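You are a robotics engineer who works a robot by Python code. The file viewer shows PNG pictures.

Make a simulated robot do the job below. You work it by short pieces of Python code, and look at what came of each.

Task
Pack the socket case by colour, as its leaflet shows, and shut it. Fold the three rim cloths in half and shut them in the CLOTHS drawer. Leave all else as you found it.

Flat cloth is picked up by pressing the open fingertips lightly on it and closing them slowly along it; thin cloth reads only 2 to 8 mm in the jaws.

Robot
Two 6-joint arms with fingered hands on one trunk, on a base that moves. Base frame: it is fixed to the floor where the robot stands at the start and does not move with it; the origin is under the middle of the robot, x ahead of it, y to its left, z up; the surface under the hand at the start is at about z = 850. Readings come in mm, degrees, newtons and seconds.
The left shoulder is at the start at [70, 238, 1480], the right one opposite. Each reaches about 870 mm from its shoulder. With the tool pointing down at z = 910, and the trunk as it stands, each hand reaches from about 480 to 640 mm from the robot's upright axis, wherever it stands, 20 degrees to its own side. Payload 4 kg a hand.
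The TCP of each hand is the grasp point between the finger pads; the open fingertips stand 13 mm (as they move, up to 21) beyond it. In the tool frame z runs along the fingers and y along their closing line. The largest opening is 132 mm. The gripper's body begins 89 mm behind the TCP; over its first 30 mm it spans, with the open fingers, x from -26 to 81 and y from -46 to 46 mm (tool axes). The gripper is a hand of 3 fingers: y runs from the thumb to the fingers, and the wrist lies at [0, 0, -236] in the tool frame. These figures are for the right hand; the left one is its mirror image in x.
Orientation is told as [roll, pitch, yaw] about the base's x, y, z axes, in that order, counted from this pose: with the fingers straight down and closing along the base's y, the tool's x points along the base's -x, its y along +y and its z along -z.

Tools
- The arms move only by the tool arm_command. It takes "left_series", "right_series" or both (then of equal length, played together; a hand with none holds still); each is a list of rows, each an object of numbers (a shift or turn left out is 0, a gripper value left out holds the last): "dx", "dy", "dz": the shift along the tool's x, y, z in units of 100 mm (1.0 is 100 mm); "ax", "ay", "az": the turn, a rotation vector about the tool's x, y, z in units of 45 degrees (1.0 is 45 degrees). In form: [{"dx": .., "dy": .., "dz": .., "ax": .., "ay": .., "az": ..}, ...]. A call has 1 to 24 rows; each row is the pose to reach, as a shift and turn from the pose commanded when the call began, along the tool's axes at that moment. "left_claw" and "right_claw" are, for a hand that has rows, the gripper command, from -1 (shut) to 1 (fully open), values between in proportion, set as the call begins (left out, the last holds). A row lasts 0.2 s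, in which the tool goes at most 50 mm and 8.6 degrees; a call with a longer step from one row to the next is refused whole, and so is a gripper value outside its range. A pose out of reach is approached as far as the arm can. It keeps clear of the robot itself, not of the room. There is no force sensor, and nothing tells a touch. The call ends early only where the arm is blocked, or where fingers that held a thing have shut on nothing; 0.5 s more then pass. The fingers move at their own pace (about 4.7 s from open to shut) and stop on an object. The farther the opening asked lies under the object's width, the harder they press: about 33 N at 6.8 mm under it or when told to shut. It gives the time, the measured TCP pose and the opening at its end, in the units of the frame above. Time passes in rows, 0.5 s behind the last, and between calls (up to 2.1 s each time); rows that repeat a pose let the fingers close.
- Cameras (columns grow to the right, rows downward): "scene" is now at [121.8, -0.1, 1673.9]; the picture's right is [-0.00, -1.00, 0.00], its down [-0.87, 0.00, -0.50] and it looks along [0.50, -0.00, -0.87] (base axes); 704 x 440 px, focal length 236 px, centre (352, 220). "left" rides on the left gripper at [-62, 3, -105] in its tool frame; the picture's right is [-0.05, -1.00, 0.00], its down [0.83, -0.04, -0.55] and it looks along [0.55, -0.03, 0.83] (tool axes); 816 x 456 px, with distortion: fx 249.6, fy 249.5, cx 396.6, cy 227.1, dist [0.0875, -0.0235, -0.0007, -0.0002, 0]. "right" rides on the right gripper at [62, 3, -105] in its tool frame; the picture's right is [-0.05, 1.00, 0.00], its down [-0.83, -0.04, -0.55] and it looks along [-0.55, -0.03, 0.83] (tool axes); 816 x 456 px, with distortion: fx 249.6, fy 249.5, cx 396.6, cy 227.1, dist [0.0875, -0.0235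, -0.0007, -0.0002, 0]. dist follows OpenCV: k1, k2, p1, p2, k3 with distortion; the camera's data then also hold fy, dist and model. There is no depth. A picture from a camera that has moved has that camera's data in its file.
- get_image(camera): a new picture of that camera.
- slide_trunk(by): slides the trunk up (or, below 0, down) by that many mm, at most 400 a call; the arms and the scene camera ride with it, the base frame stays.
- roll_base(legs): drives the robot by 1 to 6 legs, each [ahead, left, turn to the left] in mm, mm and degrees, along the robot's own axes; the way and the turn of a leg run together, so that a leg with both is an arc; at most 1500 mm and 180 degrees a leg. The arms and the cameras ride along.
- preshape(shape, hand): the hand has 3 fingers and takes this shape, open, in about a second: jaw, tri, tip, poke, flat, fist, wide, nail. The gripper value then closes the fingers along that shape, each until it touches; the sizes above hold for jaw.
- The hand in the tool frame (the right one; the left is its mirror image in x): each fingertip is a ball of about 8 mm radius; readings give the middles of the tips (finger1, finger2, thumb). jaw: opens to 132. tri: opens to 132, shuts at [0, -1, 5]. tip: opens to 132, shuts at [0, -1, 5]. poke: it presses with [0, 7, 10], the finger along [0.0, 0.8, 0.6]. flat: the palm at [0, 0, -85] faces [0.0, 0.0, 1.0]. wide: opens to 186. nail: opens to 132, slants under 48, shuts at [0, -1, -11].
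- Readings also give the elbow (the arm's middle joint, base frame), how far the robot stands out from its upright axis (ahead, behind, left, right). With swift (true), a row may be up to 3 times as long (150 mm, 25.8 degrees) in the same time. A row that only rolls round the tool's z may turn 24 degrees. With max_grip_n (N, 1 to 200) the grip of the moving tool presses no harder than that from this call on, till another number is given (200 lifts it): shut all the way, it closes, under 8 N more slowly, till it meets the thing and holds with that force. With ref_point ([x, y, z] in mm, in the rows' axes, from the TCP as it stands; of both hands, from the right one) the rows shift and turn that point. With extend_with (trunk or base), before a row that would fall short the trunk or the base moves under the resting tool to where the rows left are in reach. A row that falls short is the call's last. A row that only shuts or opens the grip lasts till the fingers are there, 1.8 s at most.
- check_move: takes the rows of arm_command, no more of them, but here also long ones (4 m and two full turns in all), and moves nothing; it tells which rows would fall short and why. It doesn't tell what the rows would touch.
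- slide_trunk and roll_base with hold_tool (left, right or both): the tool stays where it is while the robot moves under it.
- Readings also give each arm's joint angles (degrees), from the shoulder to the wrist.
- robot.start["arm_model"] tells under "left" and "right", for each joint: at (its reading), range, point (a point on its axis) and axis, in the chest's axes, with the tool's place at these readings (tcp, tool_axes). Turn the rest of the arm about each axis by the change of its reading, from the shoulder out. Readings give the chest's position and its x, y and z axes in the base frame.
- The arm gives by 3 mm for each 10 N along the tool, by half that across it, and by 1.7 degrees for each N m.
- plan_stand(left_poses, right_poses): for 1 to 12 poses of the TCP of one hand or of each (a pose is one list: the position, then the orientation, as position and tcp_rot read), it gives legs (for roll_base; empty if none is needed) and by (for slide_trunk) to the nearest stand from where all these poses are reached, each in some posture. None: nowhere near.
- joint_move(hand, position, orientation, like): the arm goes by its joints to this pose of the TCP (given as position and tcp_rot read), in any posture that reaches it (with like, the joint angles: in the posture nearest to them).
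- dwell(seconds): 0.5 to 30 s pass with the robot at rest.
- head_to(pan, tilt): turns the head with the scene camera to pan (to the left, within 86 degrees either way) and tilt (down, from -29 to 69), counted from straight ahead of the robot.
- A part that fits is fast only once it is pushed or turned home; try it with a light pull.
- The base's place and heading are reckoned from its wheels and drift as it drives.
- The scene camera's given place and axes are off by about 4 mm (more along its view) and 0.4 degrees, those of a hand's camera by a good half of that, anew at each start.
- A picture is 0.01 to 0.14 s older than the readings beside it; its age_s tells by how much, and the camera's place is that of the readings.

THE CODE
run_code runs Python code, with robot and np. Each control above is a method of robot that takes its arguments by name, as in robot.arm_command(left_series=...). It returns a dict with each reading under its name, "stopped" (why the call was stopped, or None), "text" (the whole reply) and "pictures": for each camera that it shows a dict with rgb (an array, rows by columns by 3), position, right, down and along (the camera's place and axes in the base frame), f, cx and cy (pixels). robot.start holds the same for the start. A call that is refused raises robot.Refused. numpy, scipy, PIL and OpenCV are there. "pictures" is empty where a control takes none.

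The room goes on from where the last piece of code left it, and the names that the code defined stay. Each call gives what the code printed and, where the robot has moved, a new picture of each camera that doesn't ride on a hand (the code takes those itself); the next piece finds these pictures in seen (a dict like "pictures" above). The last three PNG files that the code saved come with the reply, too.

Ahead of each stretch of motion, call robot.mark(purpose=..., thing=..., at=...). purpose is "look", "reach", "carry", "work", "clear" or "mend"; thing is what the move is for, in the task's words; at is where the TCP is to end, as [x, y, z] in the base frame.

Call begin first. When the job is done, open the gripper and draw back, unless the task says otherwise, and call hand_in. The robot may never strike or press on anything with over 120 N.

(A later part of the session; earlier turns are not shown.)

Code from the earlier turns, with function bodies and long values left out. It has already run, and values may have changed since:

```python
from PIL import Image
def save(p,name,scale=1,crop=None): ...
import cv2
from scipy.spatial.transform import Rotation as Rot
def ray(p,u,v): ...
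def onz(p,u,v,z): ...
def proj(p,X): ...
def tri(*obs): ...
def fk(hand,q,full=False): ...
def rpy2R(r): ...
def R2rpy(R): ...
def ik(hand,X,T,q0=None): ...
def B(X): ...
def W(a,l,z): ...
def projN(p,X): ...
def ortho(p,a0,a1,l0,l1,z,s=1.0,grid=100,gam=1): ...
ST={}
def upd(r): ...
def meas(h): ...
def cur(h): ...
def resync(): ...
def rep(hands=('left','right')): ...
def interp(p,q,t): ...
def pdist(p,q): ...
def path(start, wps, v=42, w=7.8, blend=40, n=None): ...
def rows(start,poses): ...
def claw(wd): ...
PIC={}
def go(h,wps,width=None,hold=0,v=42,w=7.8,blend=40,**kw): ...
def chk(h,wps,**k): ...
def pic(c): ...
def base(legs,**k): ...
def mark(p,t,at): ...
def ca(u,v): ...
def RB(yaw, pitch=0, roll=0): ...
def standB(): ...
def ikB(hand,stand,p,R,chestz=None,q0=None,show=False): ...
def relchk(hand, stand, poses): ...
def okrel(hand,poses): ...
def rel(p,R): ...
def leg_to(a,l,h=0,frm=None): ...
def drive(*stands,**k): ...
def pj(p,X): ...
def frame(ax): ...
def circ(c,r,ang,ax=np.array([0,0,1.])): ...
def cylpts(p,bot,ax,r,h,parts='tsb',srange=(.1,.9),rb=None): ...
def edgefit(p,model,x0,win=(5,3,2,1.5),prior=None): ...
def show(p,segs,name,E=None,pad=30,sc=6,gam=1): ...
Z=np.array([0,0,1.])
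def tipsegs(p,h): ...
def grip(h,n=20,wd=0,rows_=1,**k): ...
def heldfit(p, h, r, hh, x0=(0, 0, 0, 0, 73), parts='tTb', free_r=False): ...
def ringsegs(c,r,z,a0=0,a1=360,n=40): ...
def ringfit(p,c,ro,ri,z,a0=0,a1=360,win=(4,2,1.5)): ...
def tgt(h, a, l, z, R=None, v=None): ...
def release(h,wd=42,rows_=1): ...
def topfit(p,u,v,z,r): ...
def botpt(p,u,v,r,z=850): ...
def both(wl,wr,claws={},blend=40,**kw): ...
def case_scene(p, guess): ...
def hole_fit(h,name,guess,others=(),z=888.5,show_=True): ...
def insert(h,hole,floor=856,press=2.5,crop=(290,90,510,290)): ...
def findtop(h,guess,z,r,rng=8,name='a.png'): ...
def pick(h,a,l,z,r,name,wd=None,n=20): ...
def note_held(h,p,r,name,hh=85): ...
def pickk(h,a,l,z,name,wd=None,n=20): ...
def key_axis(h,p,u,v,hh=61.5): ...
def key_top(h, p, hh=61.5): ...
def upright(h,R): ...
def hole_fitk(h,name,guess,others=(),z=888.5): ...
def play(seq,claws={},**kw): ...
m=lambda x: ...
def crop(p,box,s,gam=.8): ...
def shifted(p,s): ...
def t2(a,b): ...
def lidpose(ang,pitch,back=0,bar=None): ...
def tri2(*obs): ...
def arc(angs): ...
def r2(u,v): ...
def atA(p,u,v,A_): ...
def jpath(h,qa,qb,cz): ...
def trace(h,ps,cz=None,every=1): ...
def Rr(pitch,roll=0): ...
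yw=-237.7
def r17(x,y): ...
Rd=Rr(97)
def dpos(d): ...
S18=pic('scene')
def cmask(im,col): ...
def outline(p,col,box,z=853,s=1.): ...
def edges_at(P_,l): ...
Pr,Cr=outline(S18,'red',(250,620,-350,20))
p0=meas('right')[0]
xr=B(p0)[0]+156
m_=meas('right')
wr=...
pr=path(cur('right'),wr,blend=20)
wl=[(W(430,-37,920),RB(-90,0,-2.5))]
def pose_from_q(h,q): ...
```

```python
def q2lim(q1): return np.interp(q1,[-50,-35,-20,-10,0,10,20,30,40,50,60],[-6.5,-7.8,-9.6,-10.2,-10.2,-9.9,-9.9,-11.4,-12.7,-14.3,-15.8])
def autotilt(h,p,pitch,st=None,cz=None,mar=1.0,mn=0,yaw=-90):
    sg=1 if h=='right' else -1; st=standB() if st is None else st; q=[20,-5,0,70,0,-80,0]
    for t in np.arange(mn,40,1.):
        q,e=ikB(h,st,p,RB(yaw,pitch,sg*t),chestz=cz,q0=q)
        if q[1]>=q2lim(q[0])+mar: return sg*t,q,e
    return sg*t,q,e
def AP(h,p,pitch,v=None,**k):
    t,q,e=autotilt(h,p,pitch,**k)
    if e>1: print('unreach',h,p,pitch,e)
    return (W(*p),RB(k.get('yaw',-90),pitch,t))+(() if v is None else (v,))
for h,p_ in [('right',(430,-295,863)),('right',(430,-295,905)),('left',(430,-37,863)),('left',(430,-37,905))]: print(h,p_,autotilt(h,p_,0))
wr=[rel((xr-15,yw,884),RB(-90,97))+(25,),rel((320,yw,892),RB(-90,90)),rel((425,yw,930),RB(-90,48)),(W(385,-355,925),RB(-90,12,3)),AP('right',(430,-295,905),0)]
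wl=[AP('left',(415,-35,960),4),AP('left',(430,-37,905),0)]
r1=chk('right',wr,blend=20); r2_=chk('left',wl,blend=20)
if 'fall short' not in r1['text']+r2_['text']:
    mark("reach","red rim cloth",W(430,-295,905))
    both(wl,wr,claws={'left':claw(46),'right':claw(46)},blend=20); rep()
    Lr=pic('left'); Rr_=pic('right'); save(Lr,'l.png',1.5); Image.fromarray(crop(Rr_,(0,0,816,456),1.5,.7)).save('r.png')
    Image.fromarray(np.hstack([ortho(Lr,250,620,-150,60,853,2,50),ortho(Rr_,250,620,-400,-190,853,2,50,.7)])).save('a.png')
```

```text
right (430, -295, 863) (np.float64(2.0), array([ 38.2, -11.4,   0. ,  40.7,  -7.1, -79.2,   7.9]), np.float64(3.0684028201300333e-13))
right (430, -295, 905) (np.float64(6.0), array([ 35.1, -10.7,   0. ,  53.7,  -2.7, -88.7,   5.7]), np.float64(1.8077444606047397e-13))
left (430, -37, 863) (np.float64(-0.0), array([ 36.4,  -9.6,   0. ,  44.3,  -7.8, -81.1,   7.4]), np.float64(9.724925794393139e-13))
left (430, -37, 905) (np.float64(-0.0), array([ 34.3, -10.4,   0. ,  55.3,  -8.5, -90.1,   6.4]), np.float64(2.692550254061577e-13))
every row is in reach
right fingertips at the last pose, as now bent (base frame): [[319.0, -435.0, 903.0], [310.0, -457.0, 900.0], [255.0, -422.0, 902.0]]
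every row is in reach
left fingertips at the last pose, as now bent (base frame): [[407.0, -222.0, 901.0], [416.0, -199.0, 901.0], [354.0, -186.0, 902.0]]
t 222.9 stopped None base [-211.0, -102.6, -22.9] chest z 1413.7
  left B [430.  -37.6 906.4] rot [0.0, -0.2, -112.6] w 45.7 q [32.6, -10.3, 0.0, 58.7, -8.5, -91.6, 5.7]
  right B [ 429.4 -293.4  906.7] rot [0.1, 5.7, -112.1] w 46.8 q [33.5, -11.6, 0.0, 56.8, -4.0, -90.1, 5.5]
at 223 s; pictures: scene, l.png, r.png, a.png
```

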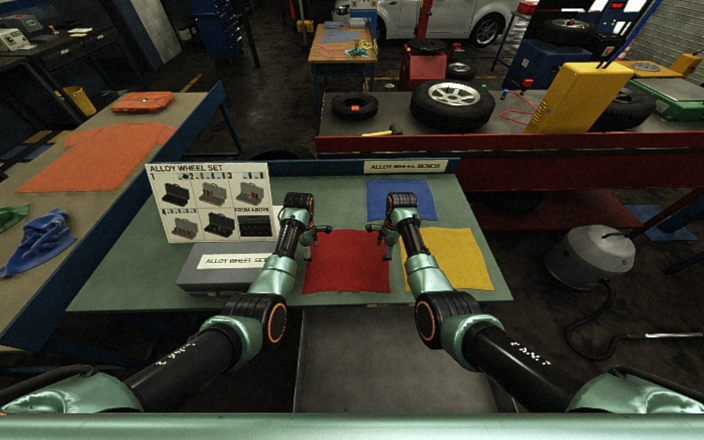

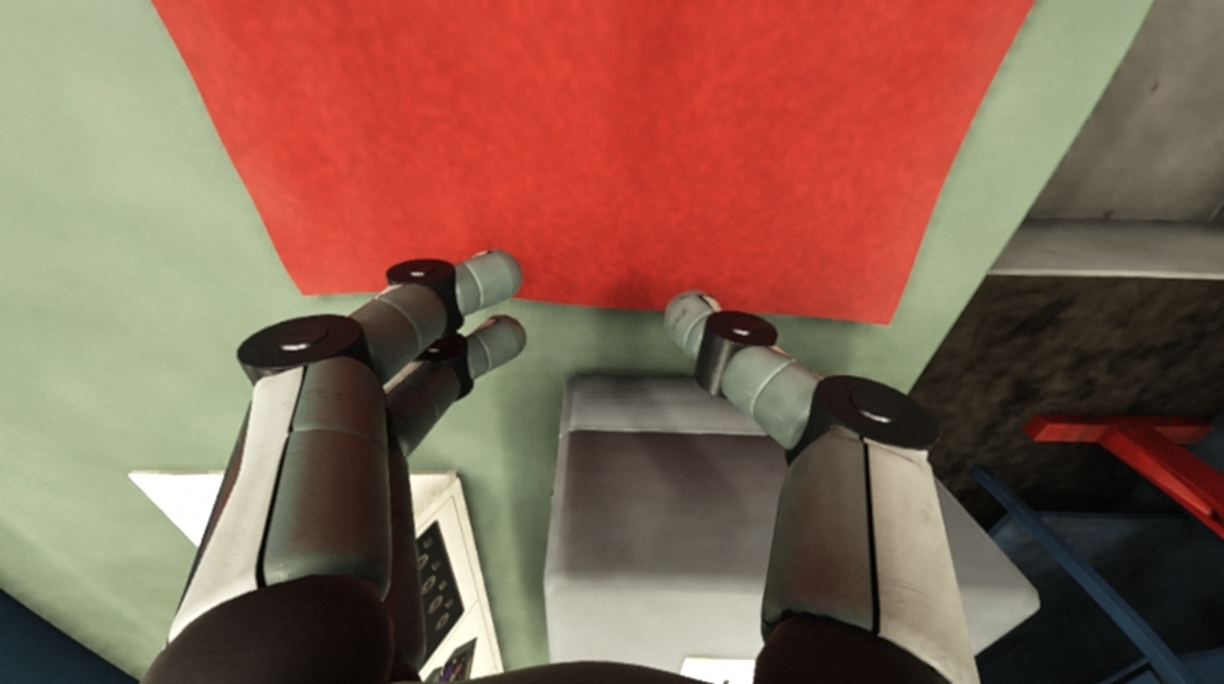

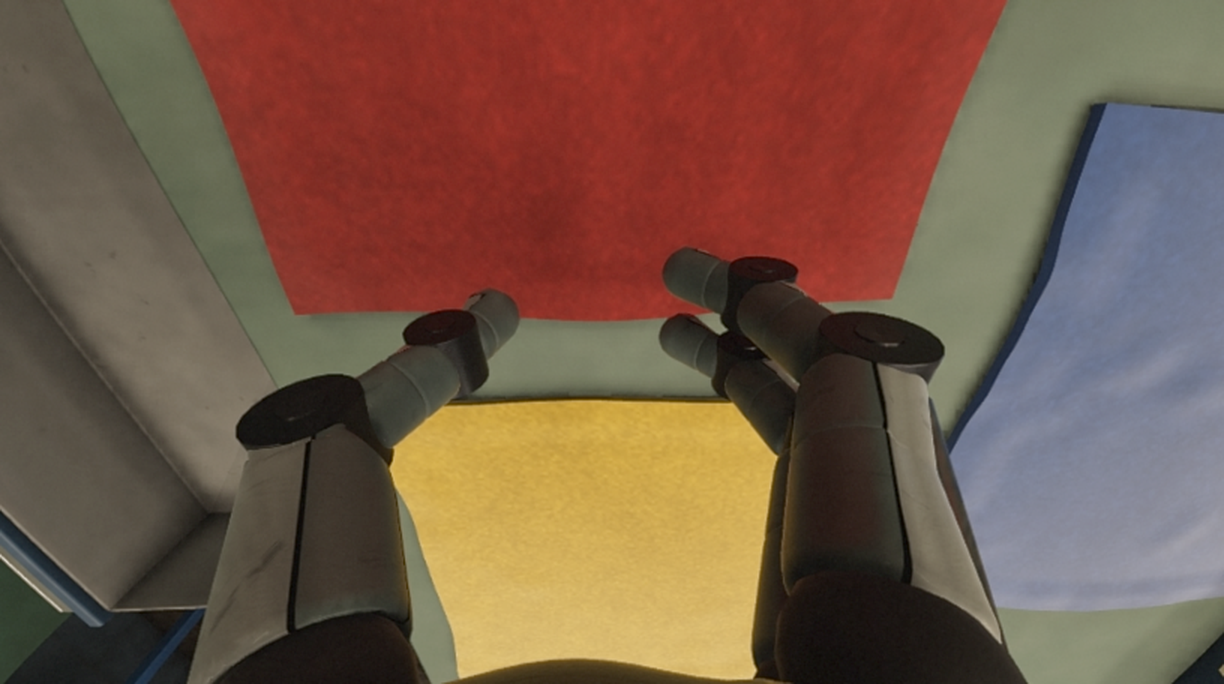

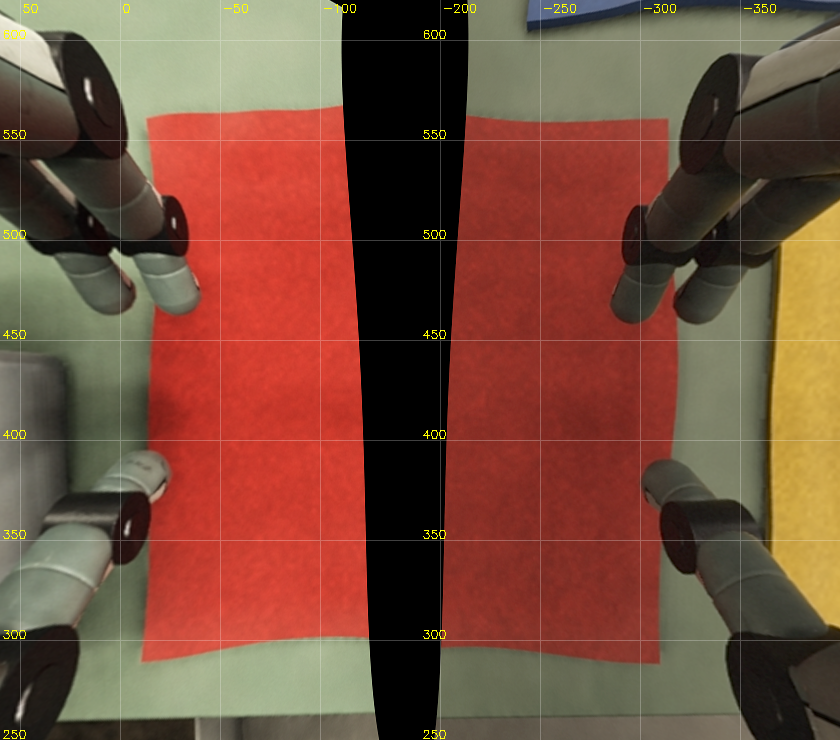

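```python
print(B(tri((Lr,302/1.5,294/1.5),(Lr,302/1.5,294/1.5),(pic('scene'),*pj(PIC['scene'],W(560,-20,853))[0]))[0]))
tl=(W(427,-39,865),RB(-90,-.5,0)); tr=(W(427.5,-296.5,865),RB(-90,-.5,2.5))
both([(W(427,-39,880),RB(-90,-.5,0),14),tl+(7,)],[(W(427.5,-296.5,880),RB(-90,-.5,4),14),tr+(7,)],blend=3); rep()
def hp(name='a.png',box=(200,60,600,330),s=2):
    Image.fromarray(np.hstack([crop(pic('left'),box,s,1),crop(pic('right'),box,s,.65)])).save(name)
hp(); print(ST['left_fingertips'],ST['right_fingertips'])
```

```text
[546.  -23.9 871.7]
off left dB [ 0.3 -1.2  2.6] ang 0.4
off right dB [-0.3  1.6  2.1] ang 0.4
t 224.5 stopped None base [-211.0, -102.6, -22.9] chest z 1413.8
  left B [427.3 -40.2 867.6] rot [-0.5, -0.2, -112.7] w 46.1 q [34.1, -9.8, 0.0, 49.3, -7.9, -84.1, 6.7]
  right B [ 427.2 -294.9  867.1] rot [-0.6, 2.4, -112.1] w 46.4 q [35.9, -11.9, 0.0, 45.5, -7.2, -82.2, 7.2]
[[-11.6, 30.9, 5.0], [12.1, 31.3, 5.2], [0.4, -31.9, 3.9]] [[12.0, 30.9, 4.4], [-11.9, 29.8, 5.2], [-0.2, -32.3, 3.5]]
at 224 s; pictures: scene, a.png
```

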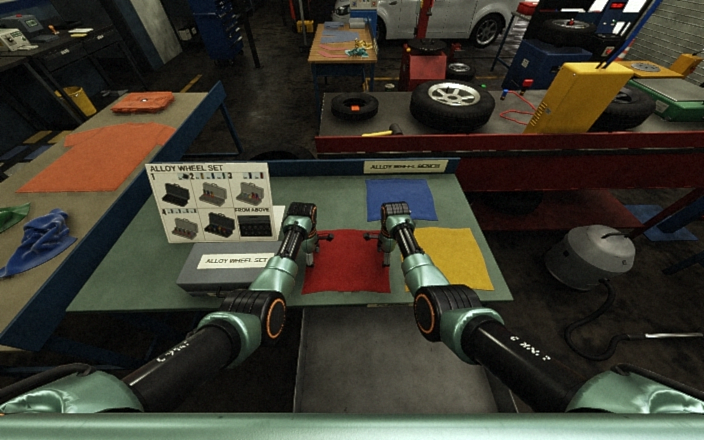

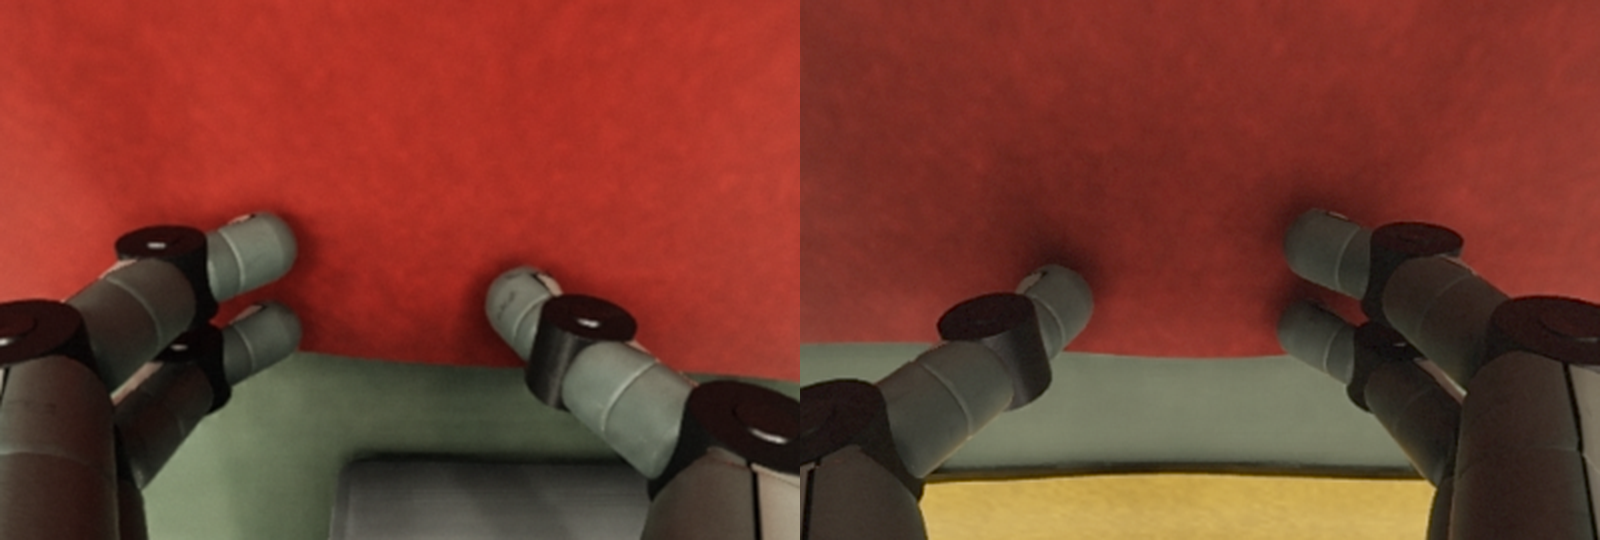

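```python
def dz(h,d): p,R=cur(h); return (p+Z*d,R)
mark("work","red rim cloth",W(427,-296,866))
play({h:[dz(h,-2.3)] for h in('left','right')}); rep()
def close2(n=7,hands=('left','right')):
    for k in range(3):
        play({h:[cur(h)] for h in hands},{h:-1 for h in hands},max_grip_n=n); w_=[ST[h+'_grip_width'] for h in hands]; print(ST['time'],w_)
        if max(w_)<9: break
close2(); rep(); hp(); print(ST['left_fingertips'],ST['right_fingertips'])
Image.fromarray(crop(pic('scene'),(280,200,420,310),8,.8)).save('b.png')
```

```text
off left dB [ 0.6 -1.2  4.1] ang 0.4
off right dB [-0.6  1.6  4. ] ang 0.4
t 225.0 stopped None base [-211.0, -102.6, -22.9] chest z 1413.9
  left B [427.6 -40.2 866.8] rot [-0.4, -0.2, -112.7] w 46.1 q [34.4, -9.8, 0.0, 48.5, -7.9, -83.6, 6.8]
  right B [ 426.9 -294.9  866.7] rot [-0.3, 2.4, -112.1] w 46.4 q [35.8, -11.9, 0.0, 45.5, -7.3, -81.9, 7.2]
off left dB [ 2.3 -1.5  3.6] ang 0.4
off right dB [0.7 1.8 3.8] ang 0.4
228.1 [10.8, 8.3]
off left dB [ 2.3 -1.6  3.8] ang 0.4
off right dB [0.7 1.8 3.8] ang 0.4
228.7 [9.0, 8.6]
off left dB [ 2.3 -1.6  3.7] ang 0.4
off right dB [0.7 1.8 3.8] ang 0.4
229.0 [9.0, 8.6]
t 229.0 stopped None base [-211.0, -102.6, -22.9] chest z 1413.8
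  left B [429.3 -40.6 866.4] rot [-0.3, -0.3, -112.6] w 9.0 q [34.4, -9.8, 0.0, 48.5, -7.8, -83.5, 6.8]
  right B [ 428.2 -294.7  866.5] rot [-0.2, 2.4, -112.1] w 8.6 q [35.7, -11.9, 0.0, 45.7, -7.3, -81.8, 7.2]
[[-11.6, 16.3, 6.1], [12.3, 20.4, 4.6], [-0.5, -3.2, 2.3]] [[12.3, 10.9, 5.5], [-11.9, 25.8, 5.0], [0.0, -4.9, 3.2]]
at 229 s; pictures: scene, a.png, b.png
```

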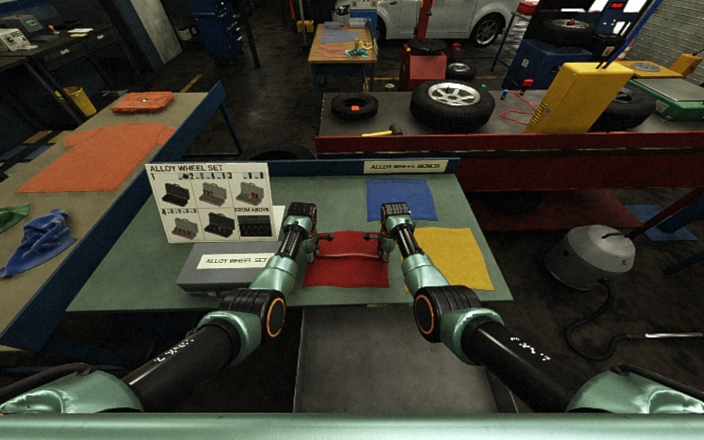

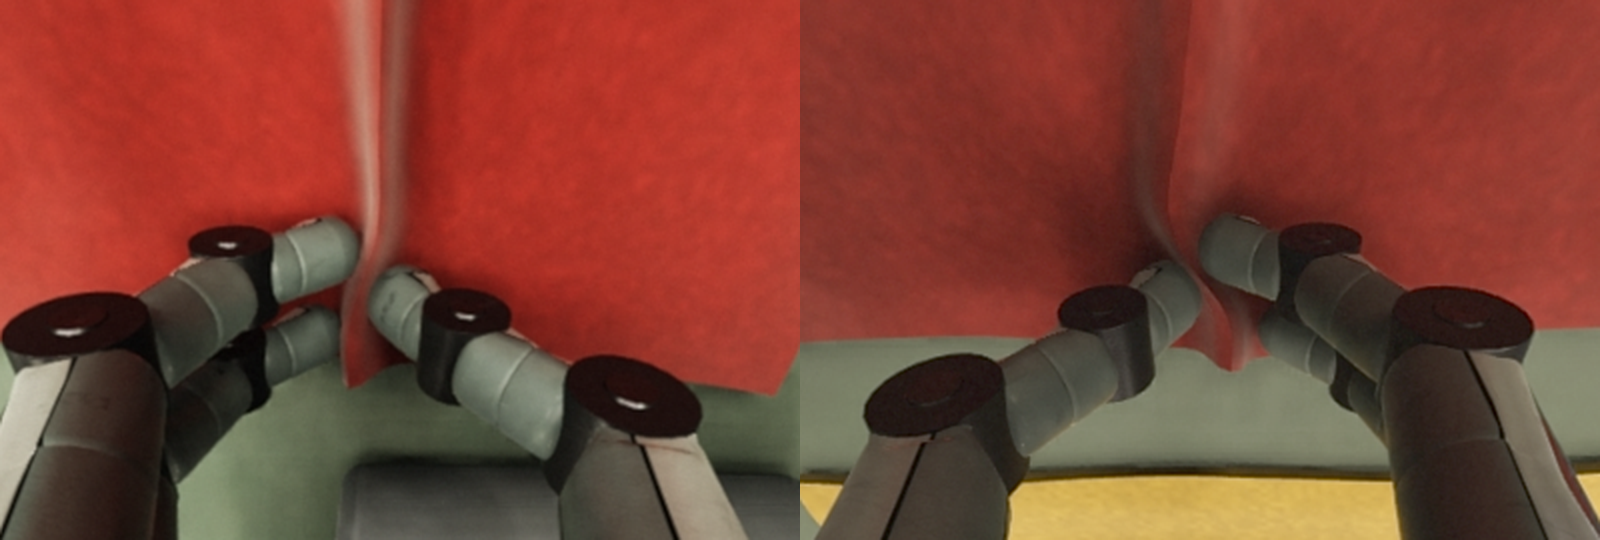

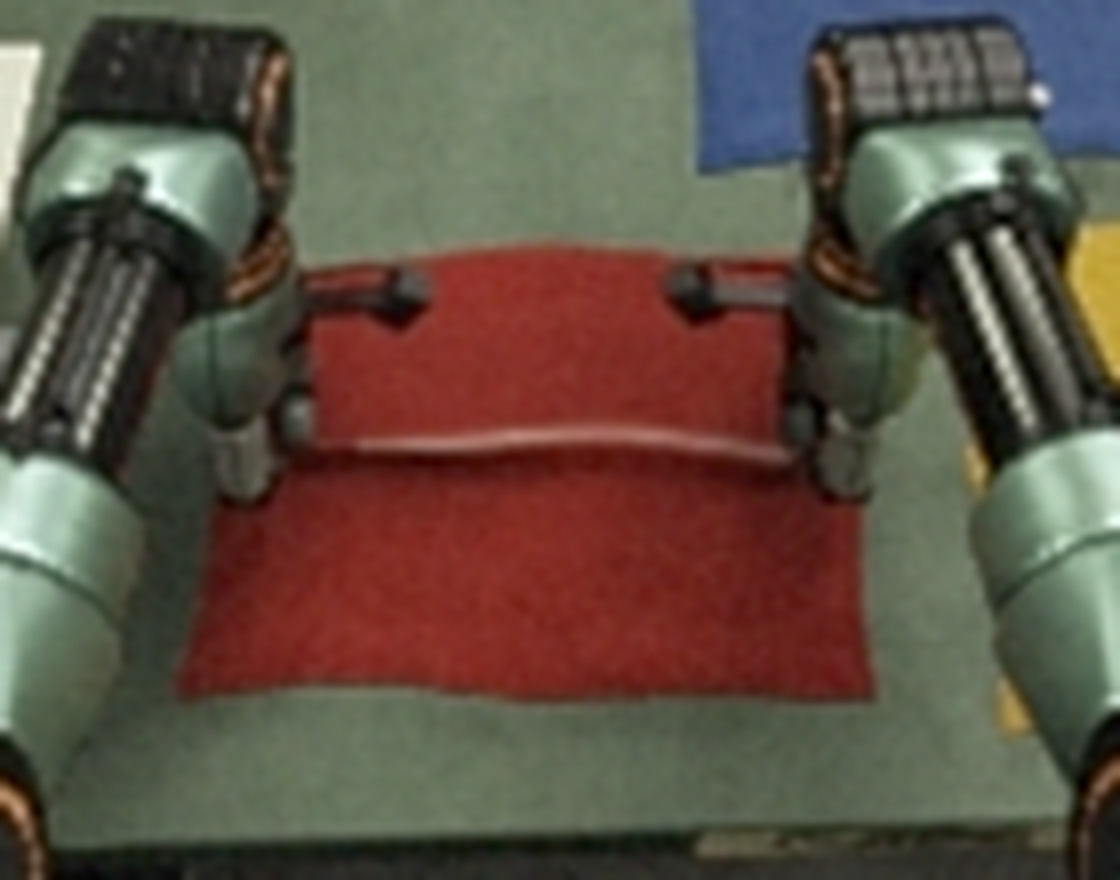

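```python
Image.fromarray(np.hstack([ortho(PIC['left'],270,590,-130,30,855,2.5,20),ortho(PIC['right'],270,590,-360,-200,855,2.5,20,.7)])).save('a.png')
for z,pt in [(900,0),(950,5),(1010,10),(1030,15)]:
    print(z,autotilt('left',(430,-39,z),pt),autotilt('right',(430,-296,z),pt))
```

```text
900 (np.float64(-0.0), array([ 34.5, -10.5,   0. ,  54. ,  -8.6, -89. ,   6.6]), np.float64(1.3603732620372047e-13)) (np.float64(5.0), array([ 35.3, -10.9,   0. ,  52.3,  -3.9, -87.7,   5.9]), np.float64(4.7475878593784244e-14))
950 (np.float64(-4.0), array([ 29.3, -10.3,   0. ,  71.4,  -5.4, -95.7,   4.2]), np.float64(2.1516358553857543e-13)) (np.float64(10.0), array([ 29.9, -10.2,   0. ,  69.9,   0.8, -94.5,   3.8]), np.float64(2.852176804296465e-13))
1010 (np.float64(-8.0), array([  27.4,   -9.7,    0. ,   84.9,   -1.4, -102.1,    3.1]), np.float64(1.8434385255592577e-13)) (np.float64(14.0), array([  27.9,   -9.6,    0. ,   83.3,    5. , -100.8,    3.4]), np.float64(2.6652125089946397e-13))
1030 (np.float64(-10.0), array([  24.8,   -9.4,    0. ,   91.8,    0.6, -101.4,    2.2]), np.float64(1.421811769590224e-13)) (np.float64(16.0), array([  25.3,   -9.3,    0. ,   90.1,    7.1, -100.1,    2.4]), np.float64(1.7679756326642926e-13))
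at 229 s; pictures: a.png
```

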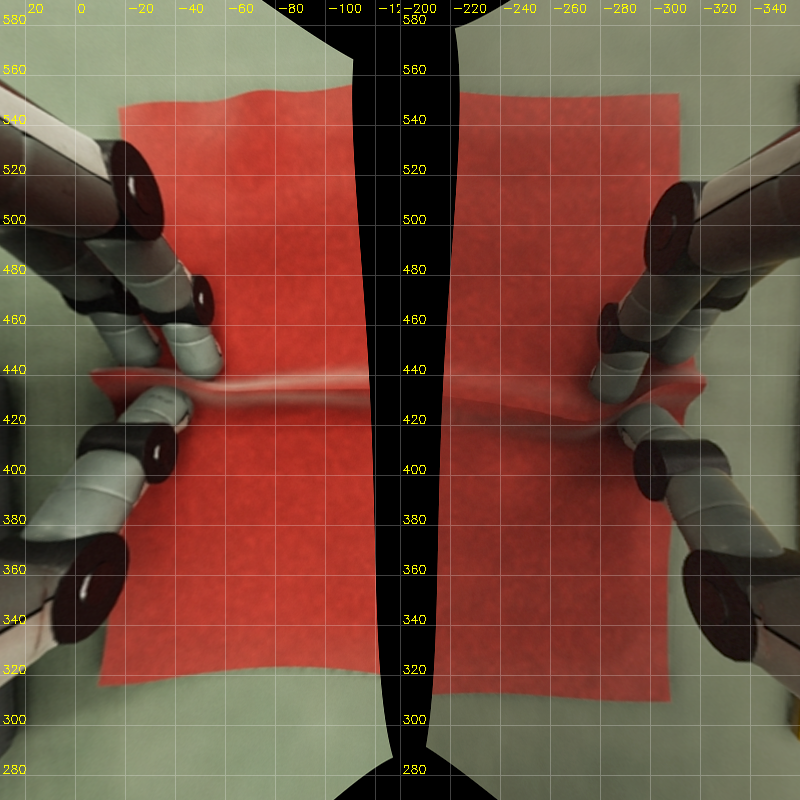

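```python
mark("work","red rim cloth",W(430,-296,1015))
play({'left':[dz('left',2),dz('left',3.5)],'right':[dz('right',2),dz('right',3.5)]},{'left':-1,'right':-1},max_grip_n=25)
print(ST['left_grip_width'],ST['right_grip_width'])
both([AP('left',(429,-39,905),0,12)],[AP('right',(428,-296,905),0,12)]); rep(); hp(); print(ST['left_fingertips'],ST['right_fingertips'])
Image.fromarray(crop(pic('scene'),(280,200,420,310),8,.8)).save('b.png')
```

```text
7.9 5.0
t 231.2 stopped None base [-211.0, -102.6, -22.9] chest z 1413.7
  left B [428.7 -39.8 906.4] rot [-0.2, -0.3, -112.6] w 7.6 q [32.6, -10.5, 0.0, 58.7, -8.6, -91.7, 5.8]
  right B [ 427.1 -294.8  906. ] rot [-0.2, 5.8, -112.1] w 4.7 q [33.2, -11.4, 0.0, 57.3, -3.8, -90.4, 5.4]
[[-11.7, 15.8, 4.2], [11.9, 15.1, 3.1], [0.4, -2.2, 2.1]] [[11.4, 11.5, 5.5], [-12.6, 13.8, 2.1], [0.1, -2.6, 2.2]]
at 231 s; pictures: scene, a.png, b.png
```

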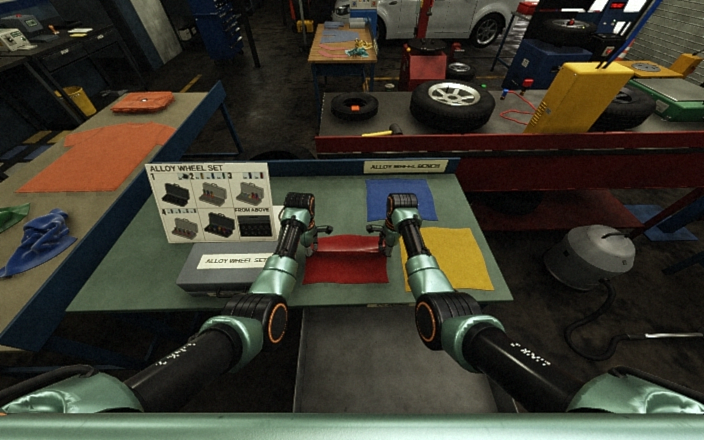

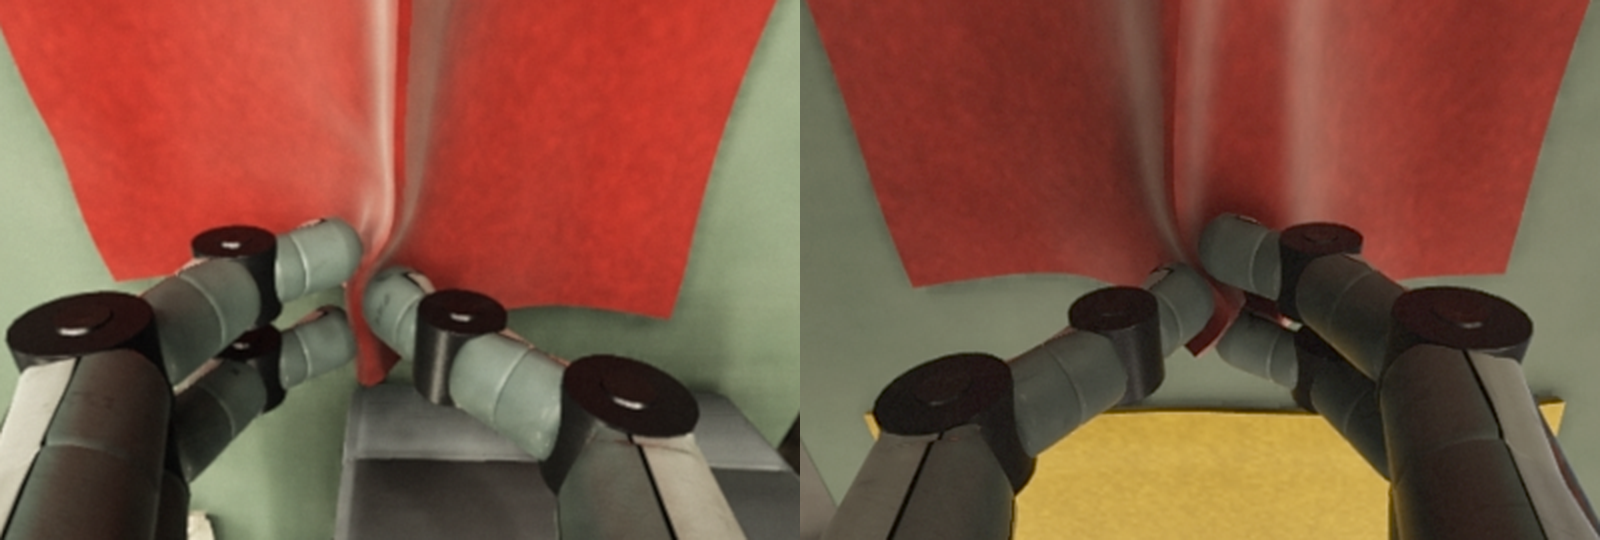

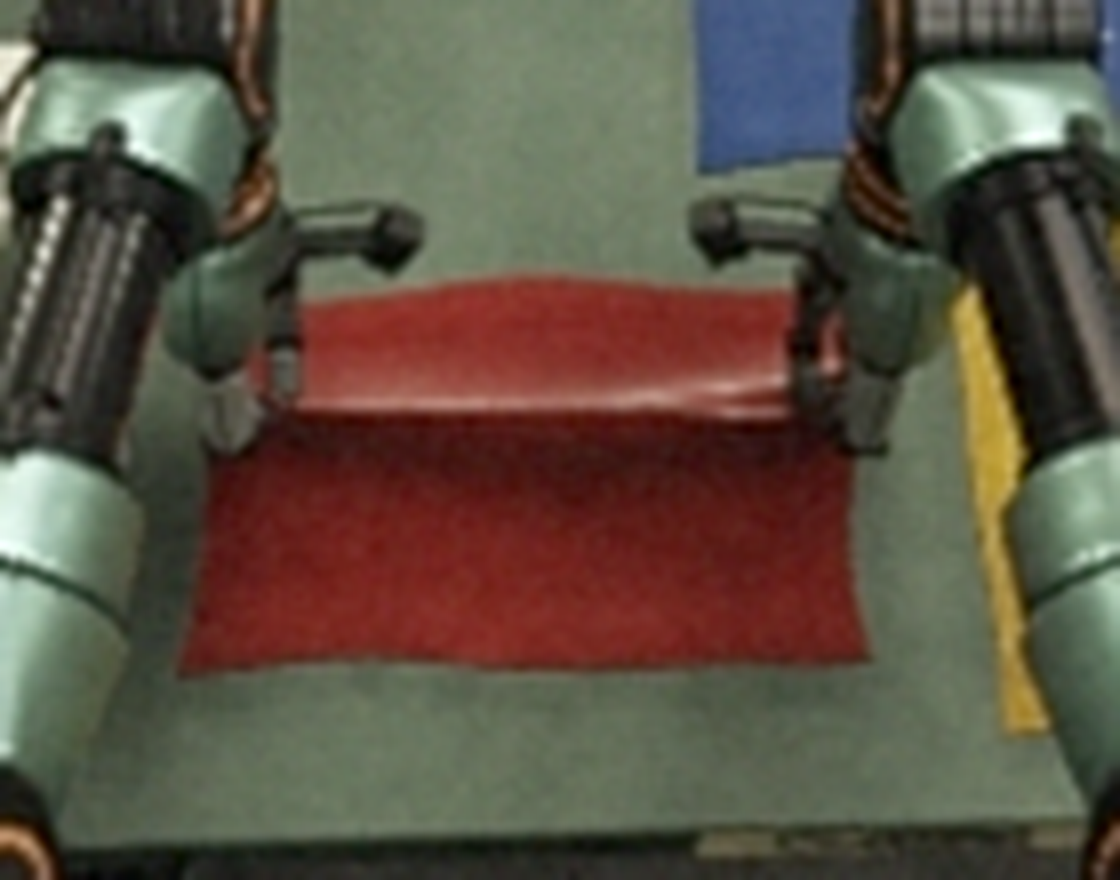

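```python
both([AP('left',(429,-39,960),4,25),AP('left',(429,-39,1012),10,25)],[AP('right',(428,-296,960),4,25),AP('right',(428,-296,1012),10,25)],blend=10); rep()
hp('c.png')
if min(ST['left_grip_width'],ST['right_grip_width'])>1.5:
    mark("carry","red rim cloth",W(100,-322,722))
    drive((-425,-196,-0.5)); rep()
    S19=pic('scene'); Image.fromarray(crop(S19,(270,180,480,340),6,.65)).save('b.png')
    Image.fromarray(np.vstack([crop(pic('left'),(0,0,816,330),1.6,.8),crop(pic('right'),(0,0,816,330),1.6,.6)])).save('a.png')
```

```text
off right dB [-1.6  1.8  1.6] ang 0.4
t 232.9 stopped None base [-211.0, -102.6, -22.9] chest z 1413.7
  left B [ 428.5  -39.6 1013.4] rot [10.1, -7.9, -113.9] w 7.6 q [26.4, -9.7, 0.0, 87.6, -1.4, -103.6, 2.8]
  right B [ 426.4 -294.2 1013.6] rot [10.4, 13.4, -109.7] w 4.3 q [26.5, -10.9, 0.0, 86.4, 3.3, -102.3, 3.0]
stand [-413.6 -196.9   -0.8] None
t 236.1 stopped None base [-457.4, -24.4, -23.2] chest z 1413.8
  left B [ 167.4  -59.3 1013.4] rot [10.0, -7.9, -113.9] w 7.6 q [26.5, -9.7, 0.0, 87.4, -1.4, -103.6, 2.8]
  right B [ 165.7 -313.5 1013.6] rot [10.4, 13.4, -109.8] w 4.3 q [26.6, -11.0, 0.0, 86.1, 3.3, -102.2, 3.0]
at 238 s; pictures: scene, c.png, b.png, a.png
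```

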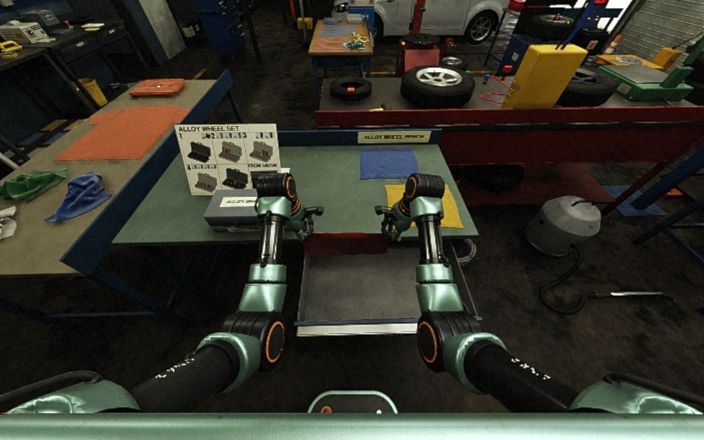

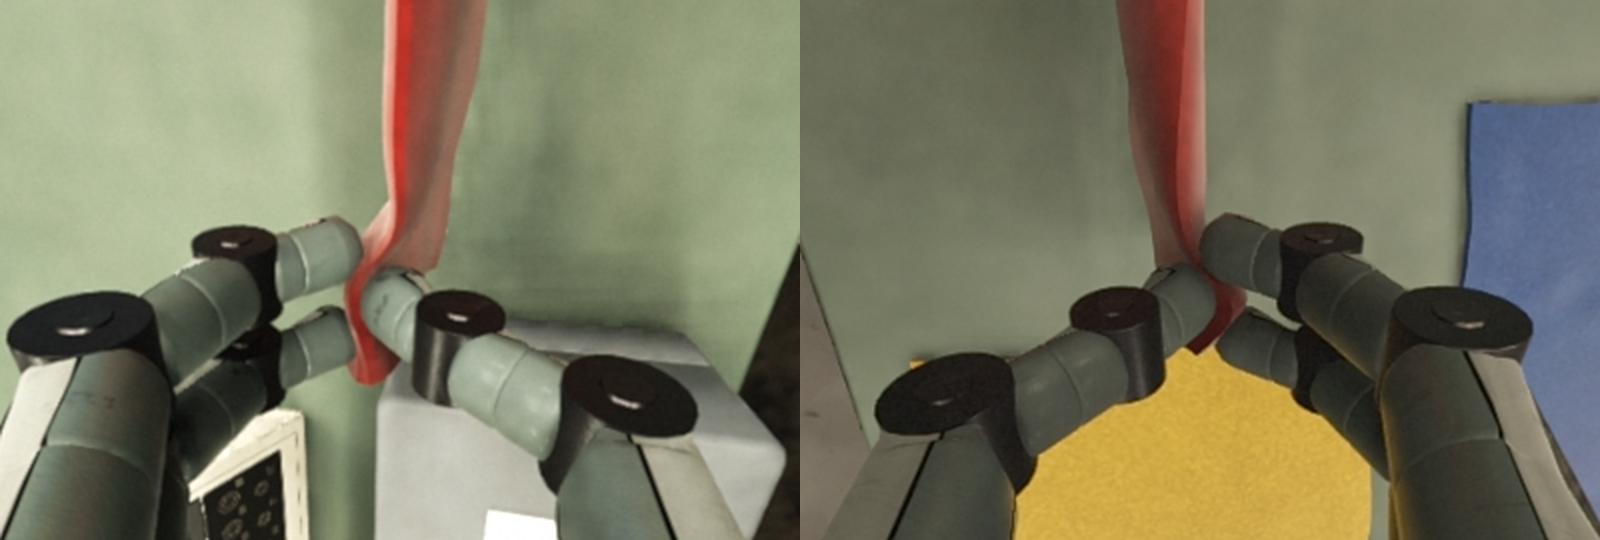

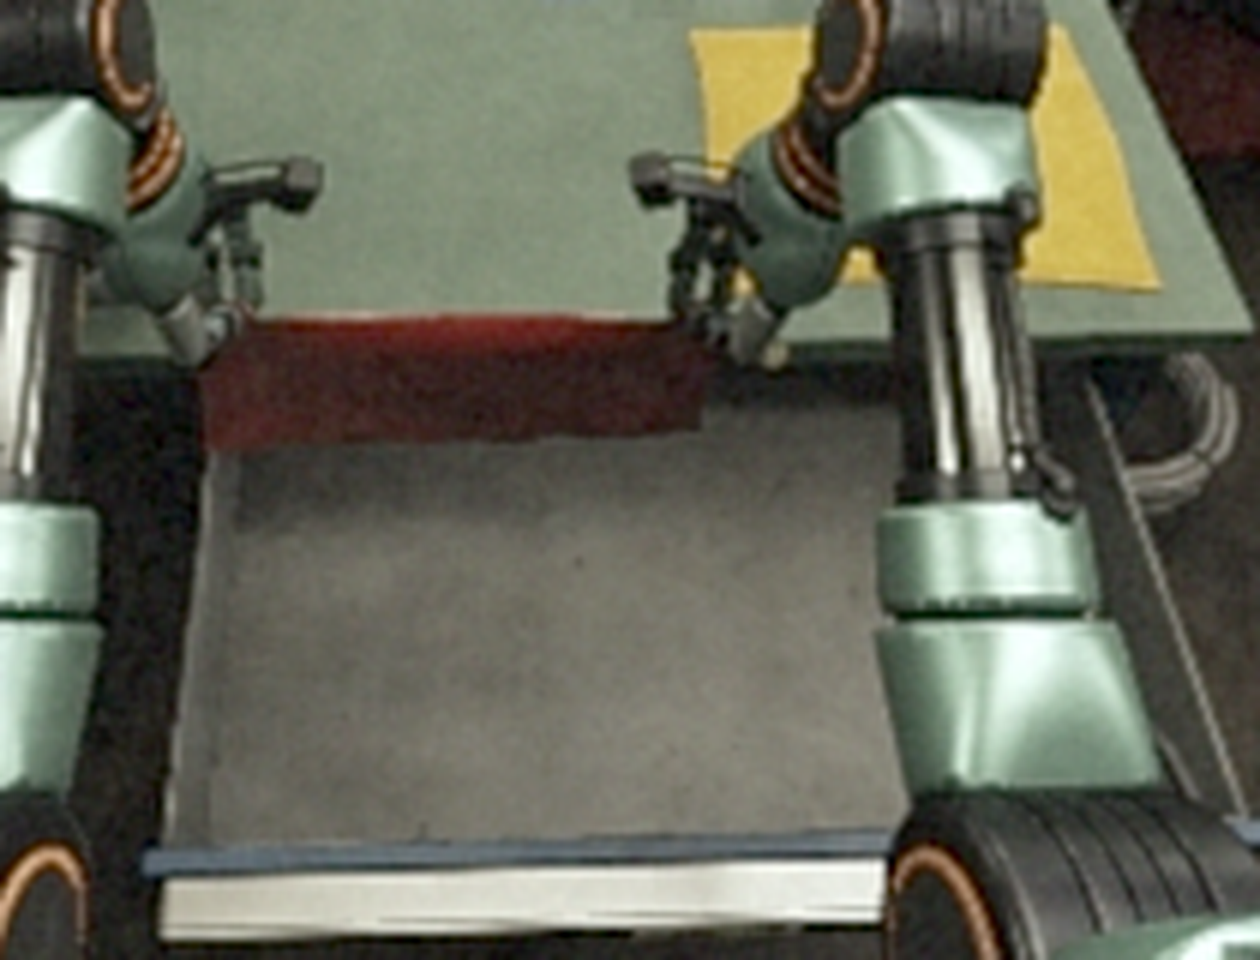

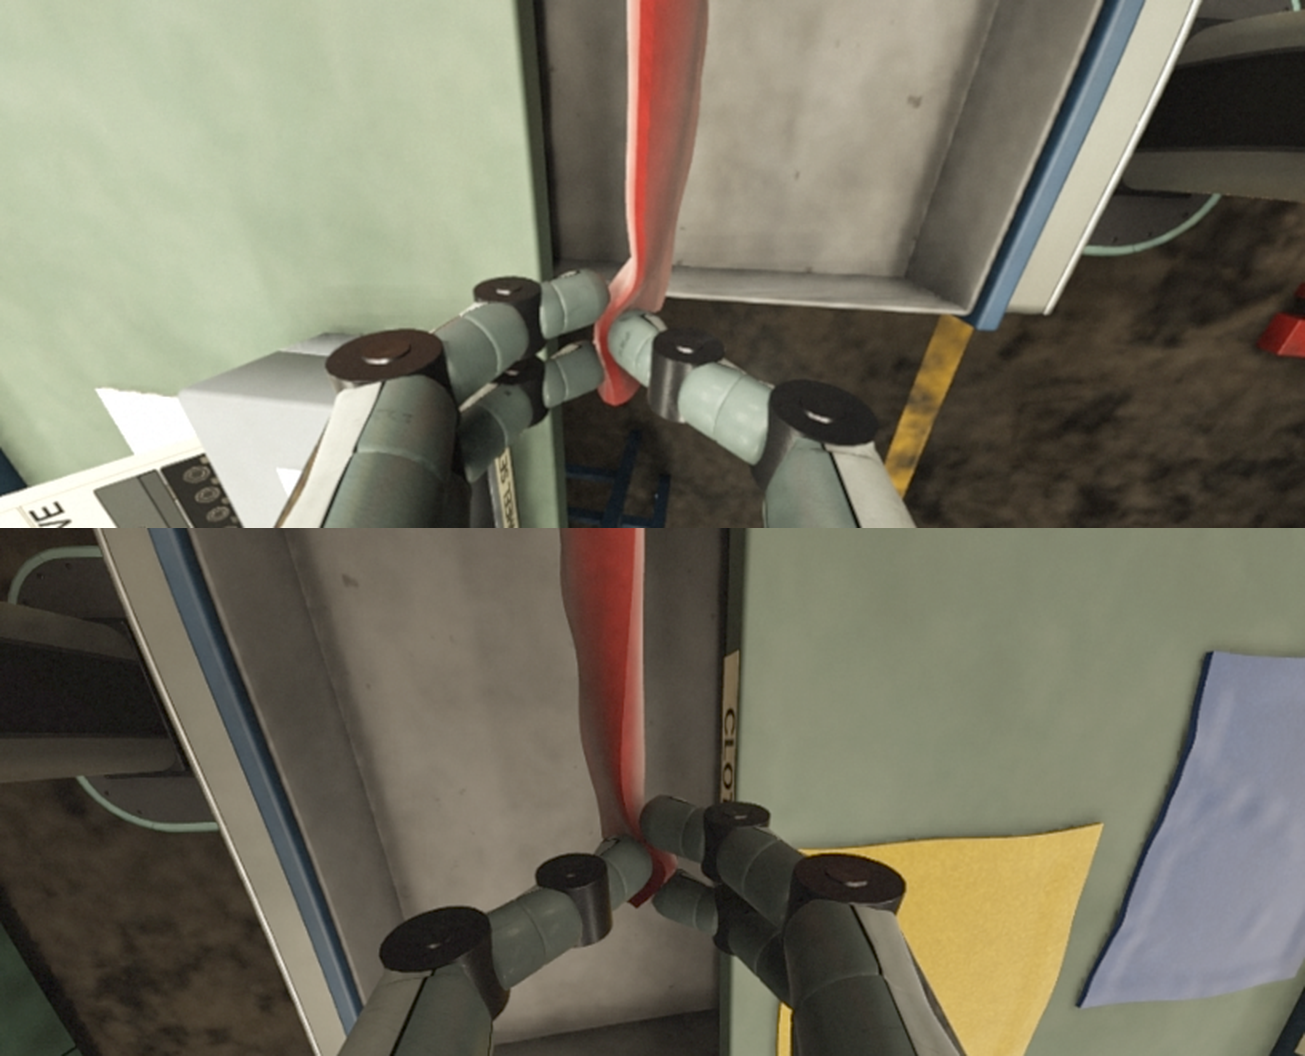

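```python
Ld=PIC['left']; Rd_=PIC['right']
X,e=tri((Ld,972/1.6,311/1.6),(S19,270+170/6,180+848/6)); rimc=B(X); print('rim corner',rimc,e)
X,e=tri((Ld,1051/1.6,314/1.6),(S19,270+160/6,180+938/6)); print('lip corner',B(X),e)
for z in (795,800,805): print('rim at',z,B(onz(Ld,968/1.6,307/1.6,z)),B(onz(Ld,680/1.6,291/1.6,z)))
for z in (695,700,705,710): print('floor at',z,B(onz(Ld,906/1.6,276/1.6,z)),B(onz(Ld,680/1.6,266/1.6,z)),'right',B(onz(Rd_,715/1.6,(1011-528)/1.6,z)),B(onz(Rd_,350/1.6,(745-528)/1.6,z)))
print('speck',B(tri((Ld,914/1.6,102/1.6),(Rd_,349/1.6,(581-528)/1.6))[0]),tri((Ld,914/1.6,102/1.6),(Rd_,349/1.6,(581-528)/1.6))[1])
print('bench edge',B(onz(Ld,525/1.6,150/1.6,850)),B(onz(Rd_,742/1.6,(650-528)/1.6,850)))
print('cloth low corners',B(tri((Ld,662/1.6,311/1.6),(S19,270+205/6,180+452/6))[0]),B(tri((Rd_,602/1.6,(838-528)/1.6),(S19,270+702/6,180+430/6))[0]))
```

```text
rim corner [-39.2 -24.3 808.9] [0.2, 0.2]
lip corner [-84.8 -25.7 808.6] [0.8, 0.8]
rim at 795 [-44.1 -23.6 795. ] [164.3 -18.1 795. ]
rim at 800 [-41.1 -24.9 800. ] [164.1 -19.4 800. ]
rim at 805 [-38.1 -26.2 805. ] [163.9 -20.8 805. ]
floor at 695 [-43.  -23.7 695. ] [170.7 -17.8 695. ] right [ 313.  -620.3  695. ] [ -40.7 -270.9  695. ]
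floor at 700 [-40.7 -24.7 700. ] [170.5 -18.8 700. ] right [ 311.1 -616.3  700. ] [ -38.5 -271.   700. ]
floor at 705 [-38.5 -25.6 705. ] [170.3 -19.9 705. ] right [ 309.2 -612.4  705. ] [ -36.3 -271.   705. ]
floor at 710 [-36.2 -26.6 710. ] [170.1 -20.9 710. ] right [ 307.3 -608.4  710. ] [ -34.2 -271.1  710. ]
speck [   3.5 -157.6  716.7] [1.9, 1.9]
bench edge [ 268.1 -112.   850. ] [ 264.  -227.3  850. ]
cloth low corners [171.1 -27.7 877.4] [ 163.  -325.9  909.1]
at 238 s; pictures: none, as the robot has not moved
```

```python
def laypath(Ll,Lr,dA=0,dZ=0,skew=0):
    base_=[(238,872,18,35),(224,836,20,18),(170,788,26,18),(135,755,33,16),(112,738,37,12),(101,732,38,8)]
    out={}
    for h,L_,s in(('left',Ll,-skew),('right',Lr,skew)):
        out[h]=[AP(h,(a+dA+s,L_,z+dZ),pt,v) for a,z,pt,v in base_]
        print(h,[int(round(autotilt(h,(a+dA+s,L_,z+dZ),pt)[0])) for a,z,pt,v in base_])
    return out
lp=laypath(-80,-335,skew=1.5)
wl=[AP('left',(205,-72,960),14,35)]+lp['left']; wr=[AP('right',(205,-327,960),14,35)]+lp['right']
r1=chk('left',wl,blend=12); r2_=chk('right',wr,blend=12)
```

```text
left [-2, -3, -9, -9, -9, -9]
right [0, 0, 6, 7, 6, 6]
every row is in reach
left fingertips at the last pose, as now bent (base frame): [[70.0, -129.0, 739.0], [80.0, -107.0, 737.0], [62.0, -112.0, 730.0]]
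every row is in reach
right fingertips at the last pose, as now bent (base frame): [[-16.0, -342.0, 735.0], [-25.0, -364.0, 738.0], [-33.0, -348.0, 729.0]]
at 239 s; pictures: scene
```

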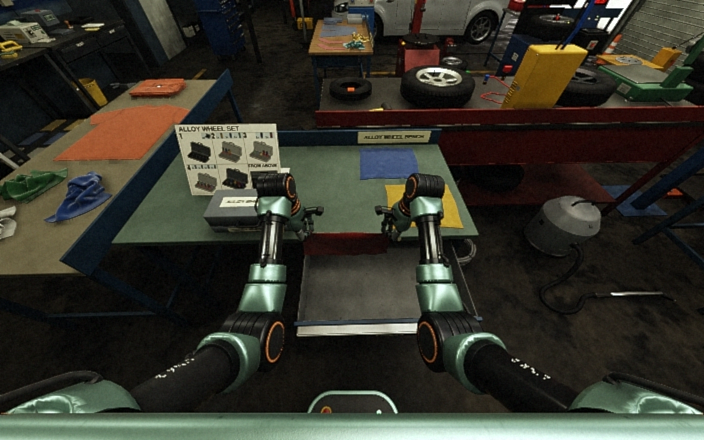

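```python
mark("carry","red rim cloth",W(102,-335,732))
both(wl,wr,blend=12); rep()
def look3():
    S=pic('scene'); Image.fromarray(crop(S,(260,200,480,350),6,.6)).save('b.png')
    Image.fromarray(np.vstack([crop(pic('left'),(0,0,816,360),1.5,.7),crop(pic('right'),(0,0,816,360),1.5,.55)])).save('a.png')
look3()
```

```text
t 242.9 stopped None base [-457.3, -24.4, -23.2] chest z 1413.8
  left B [100.1 -80.3 731.9] rot [38.3, -7.1, -118.0] w 7.6 q [2.0, -9.0, 0.0, 57.9, 3.6, -22.3, -8.2]
  right B [ 102.3 -334.9  731.6] rot [38.2, 4.9, -108.5] w 2.9 q [2.7, -8.6, 0.0, 57.3, -1.2, -22.3, -4.4]
at 243 s; pictures: scene, b.png, a.png
```

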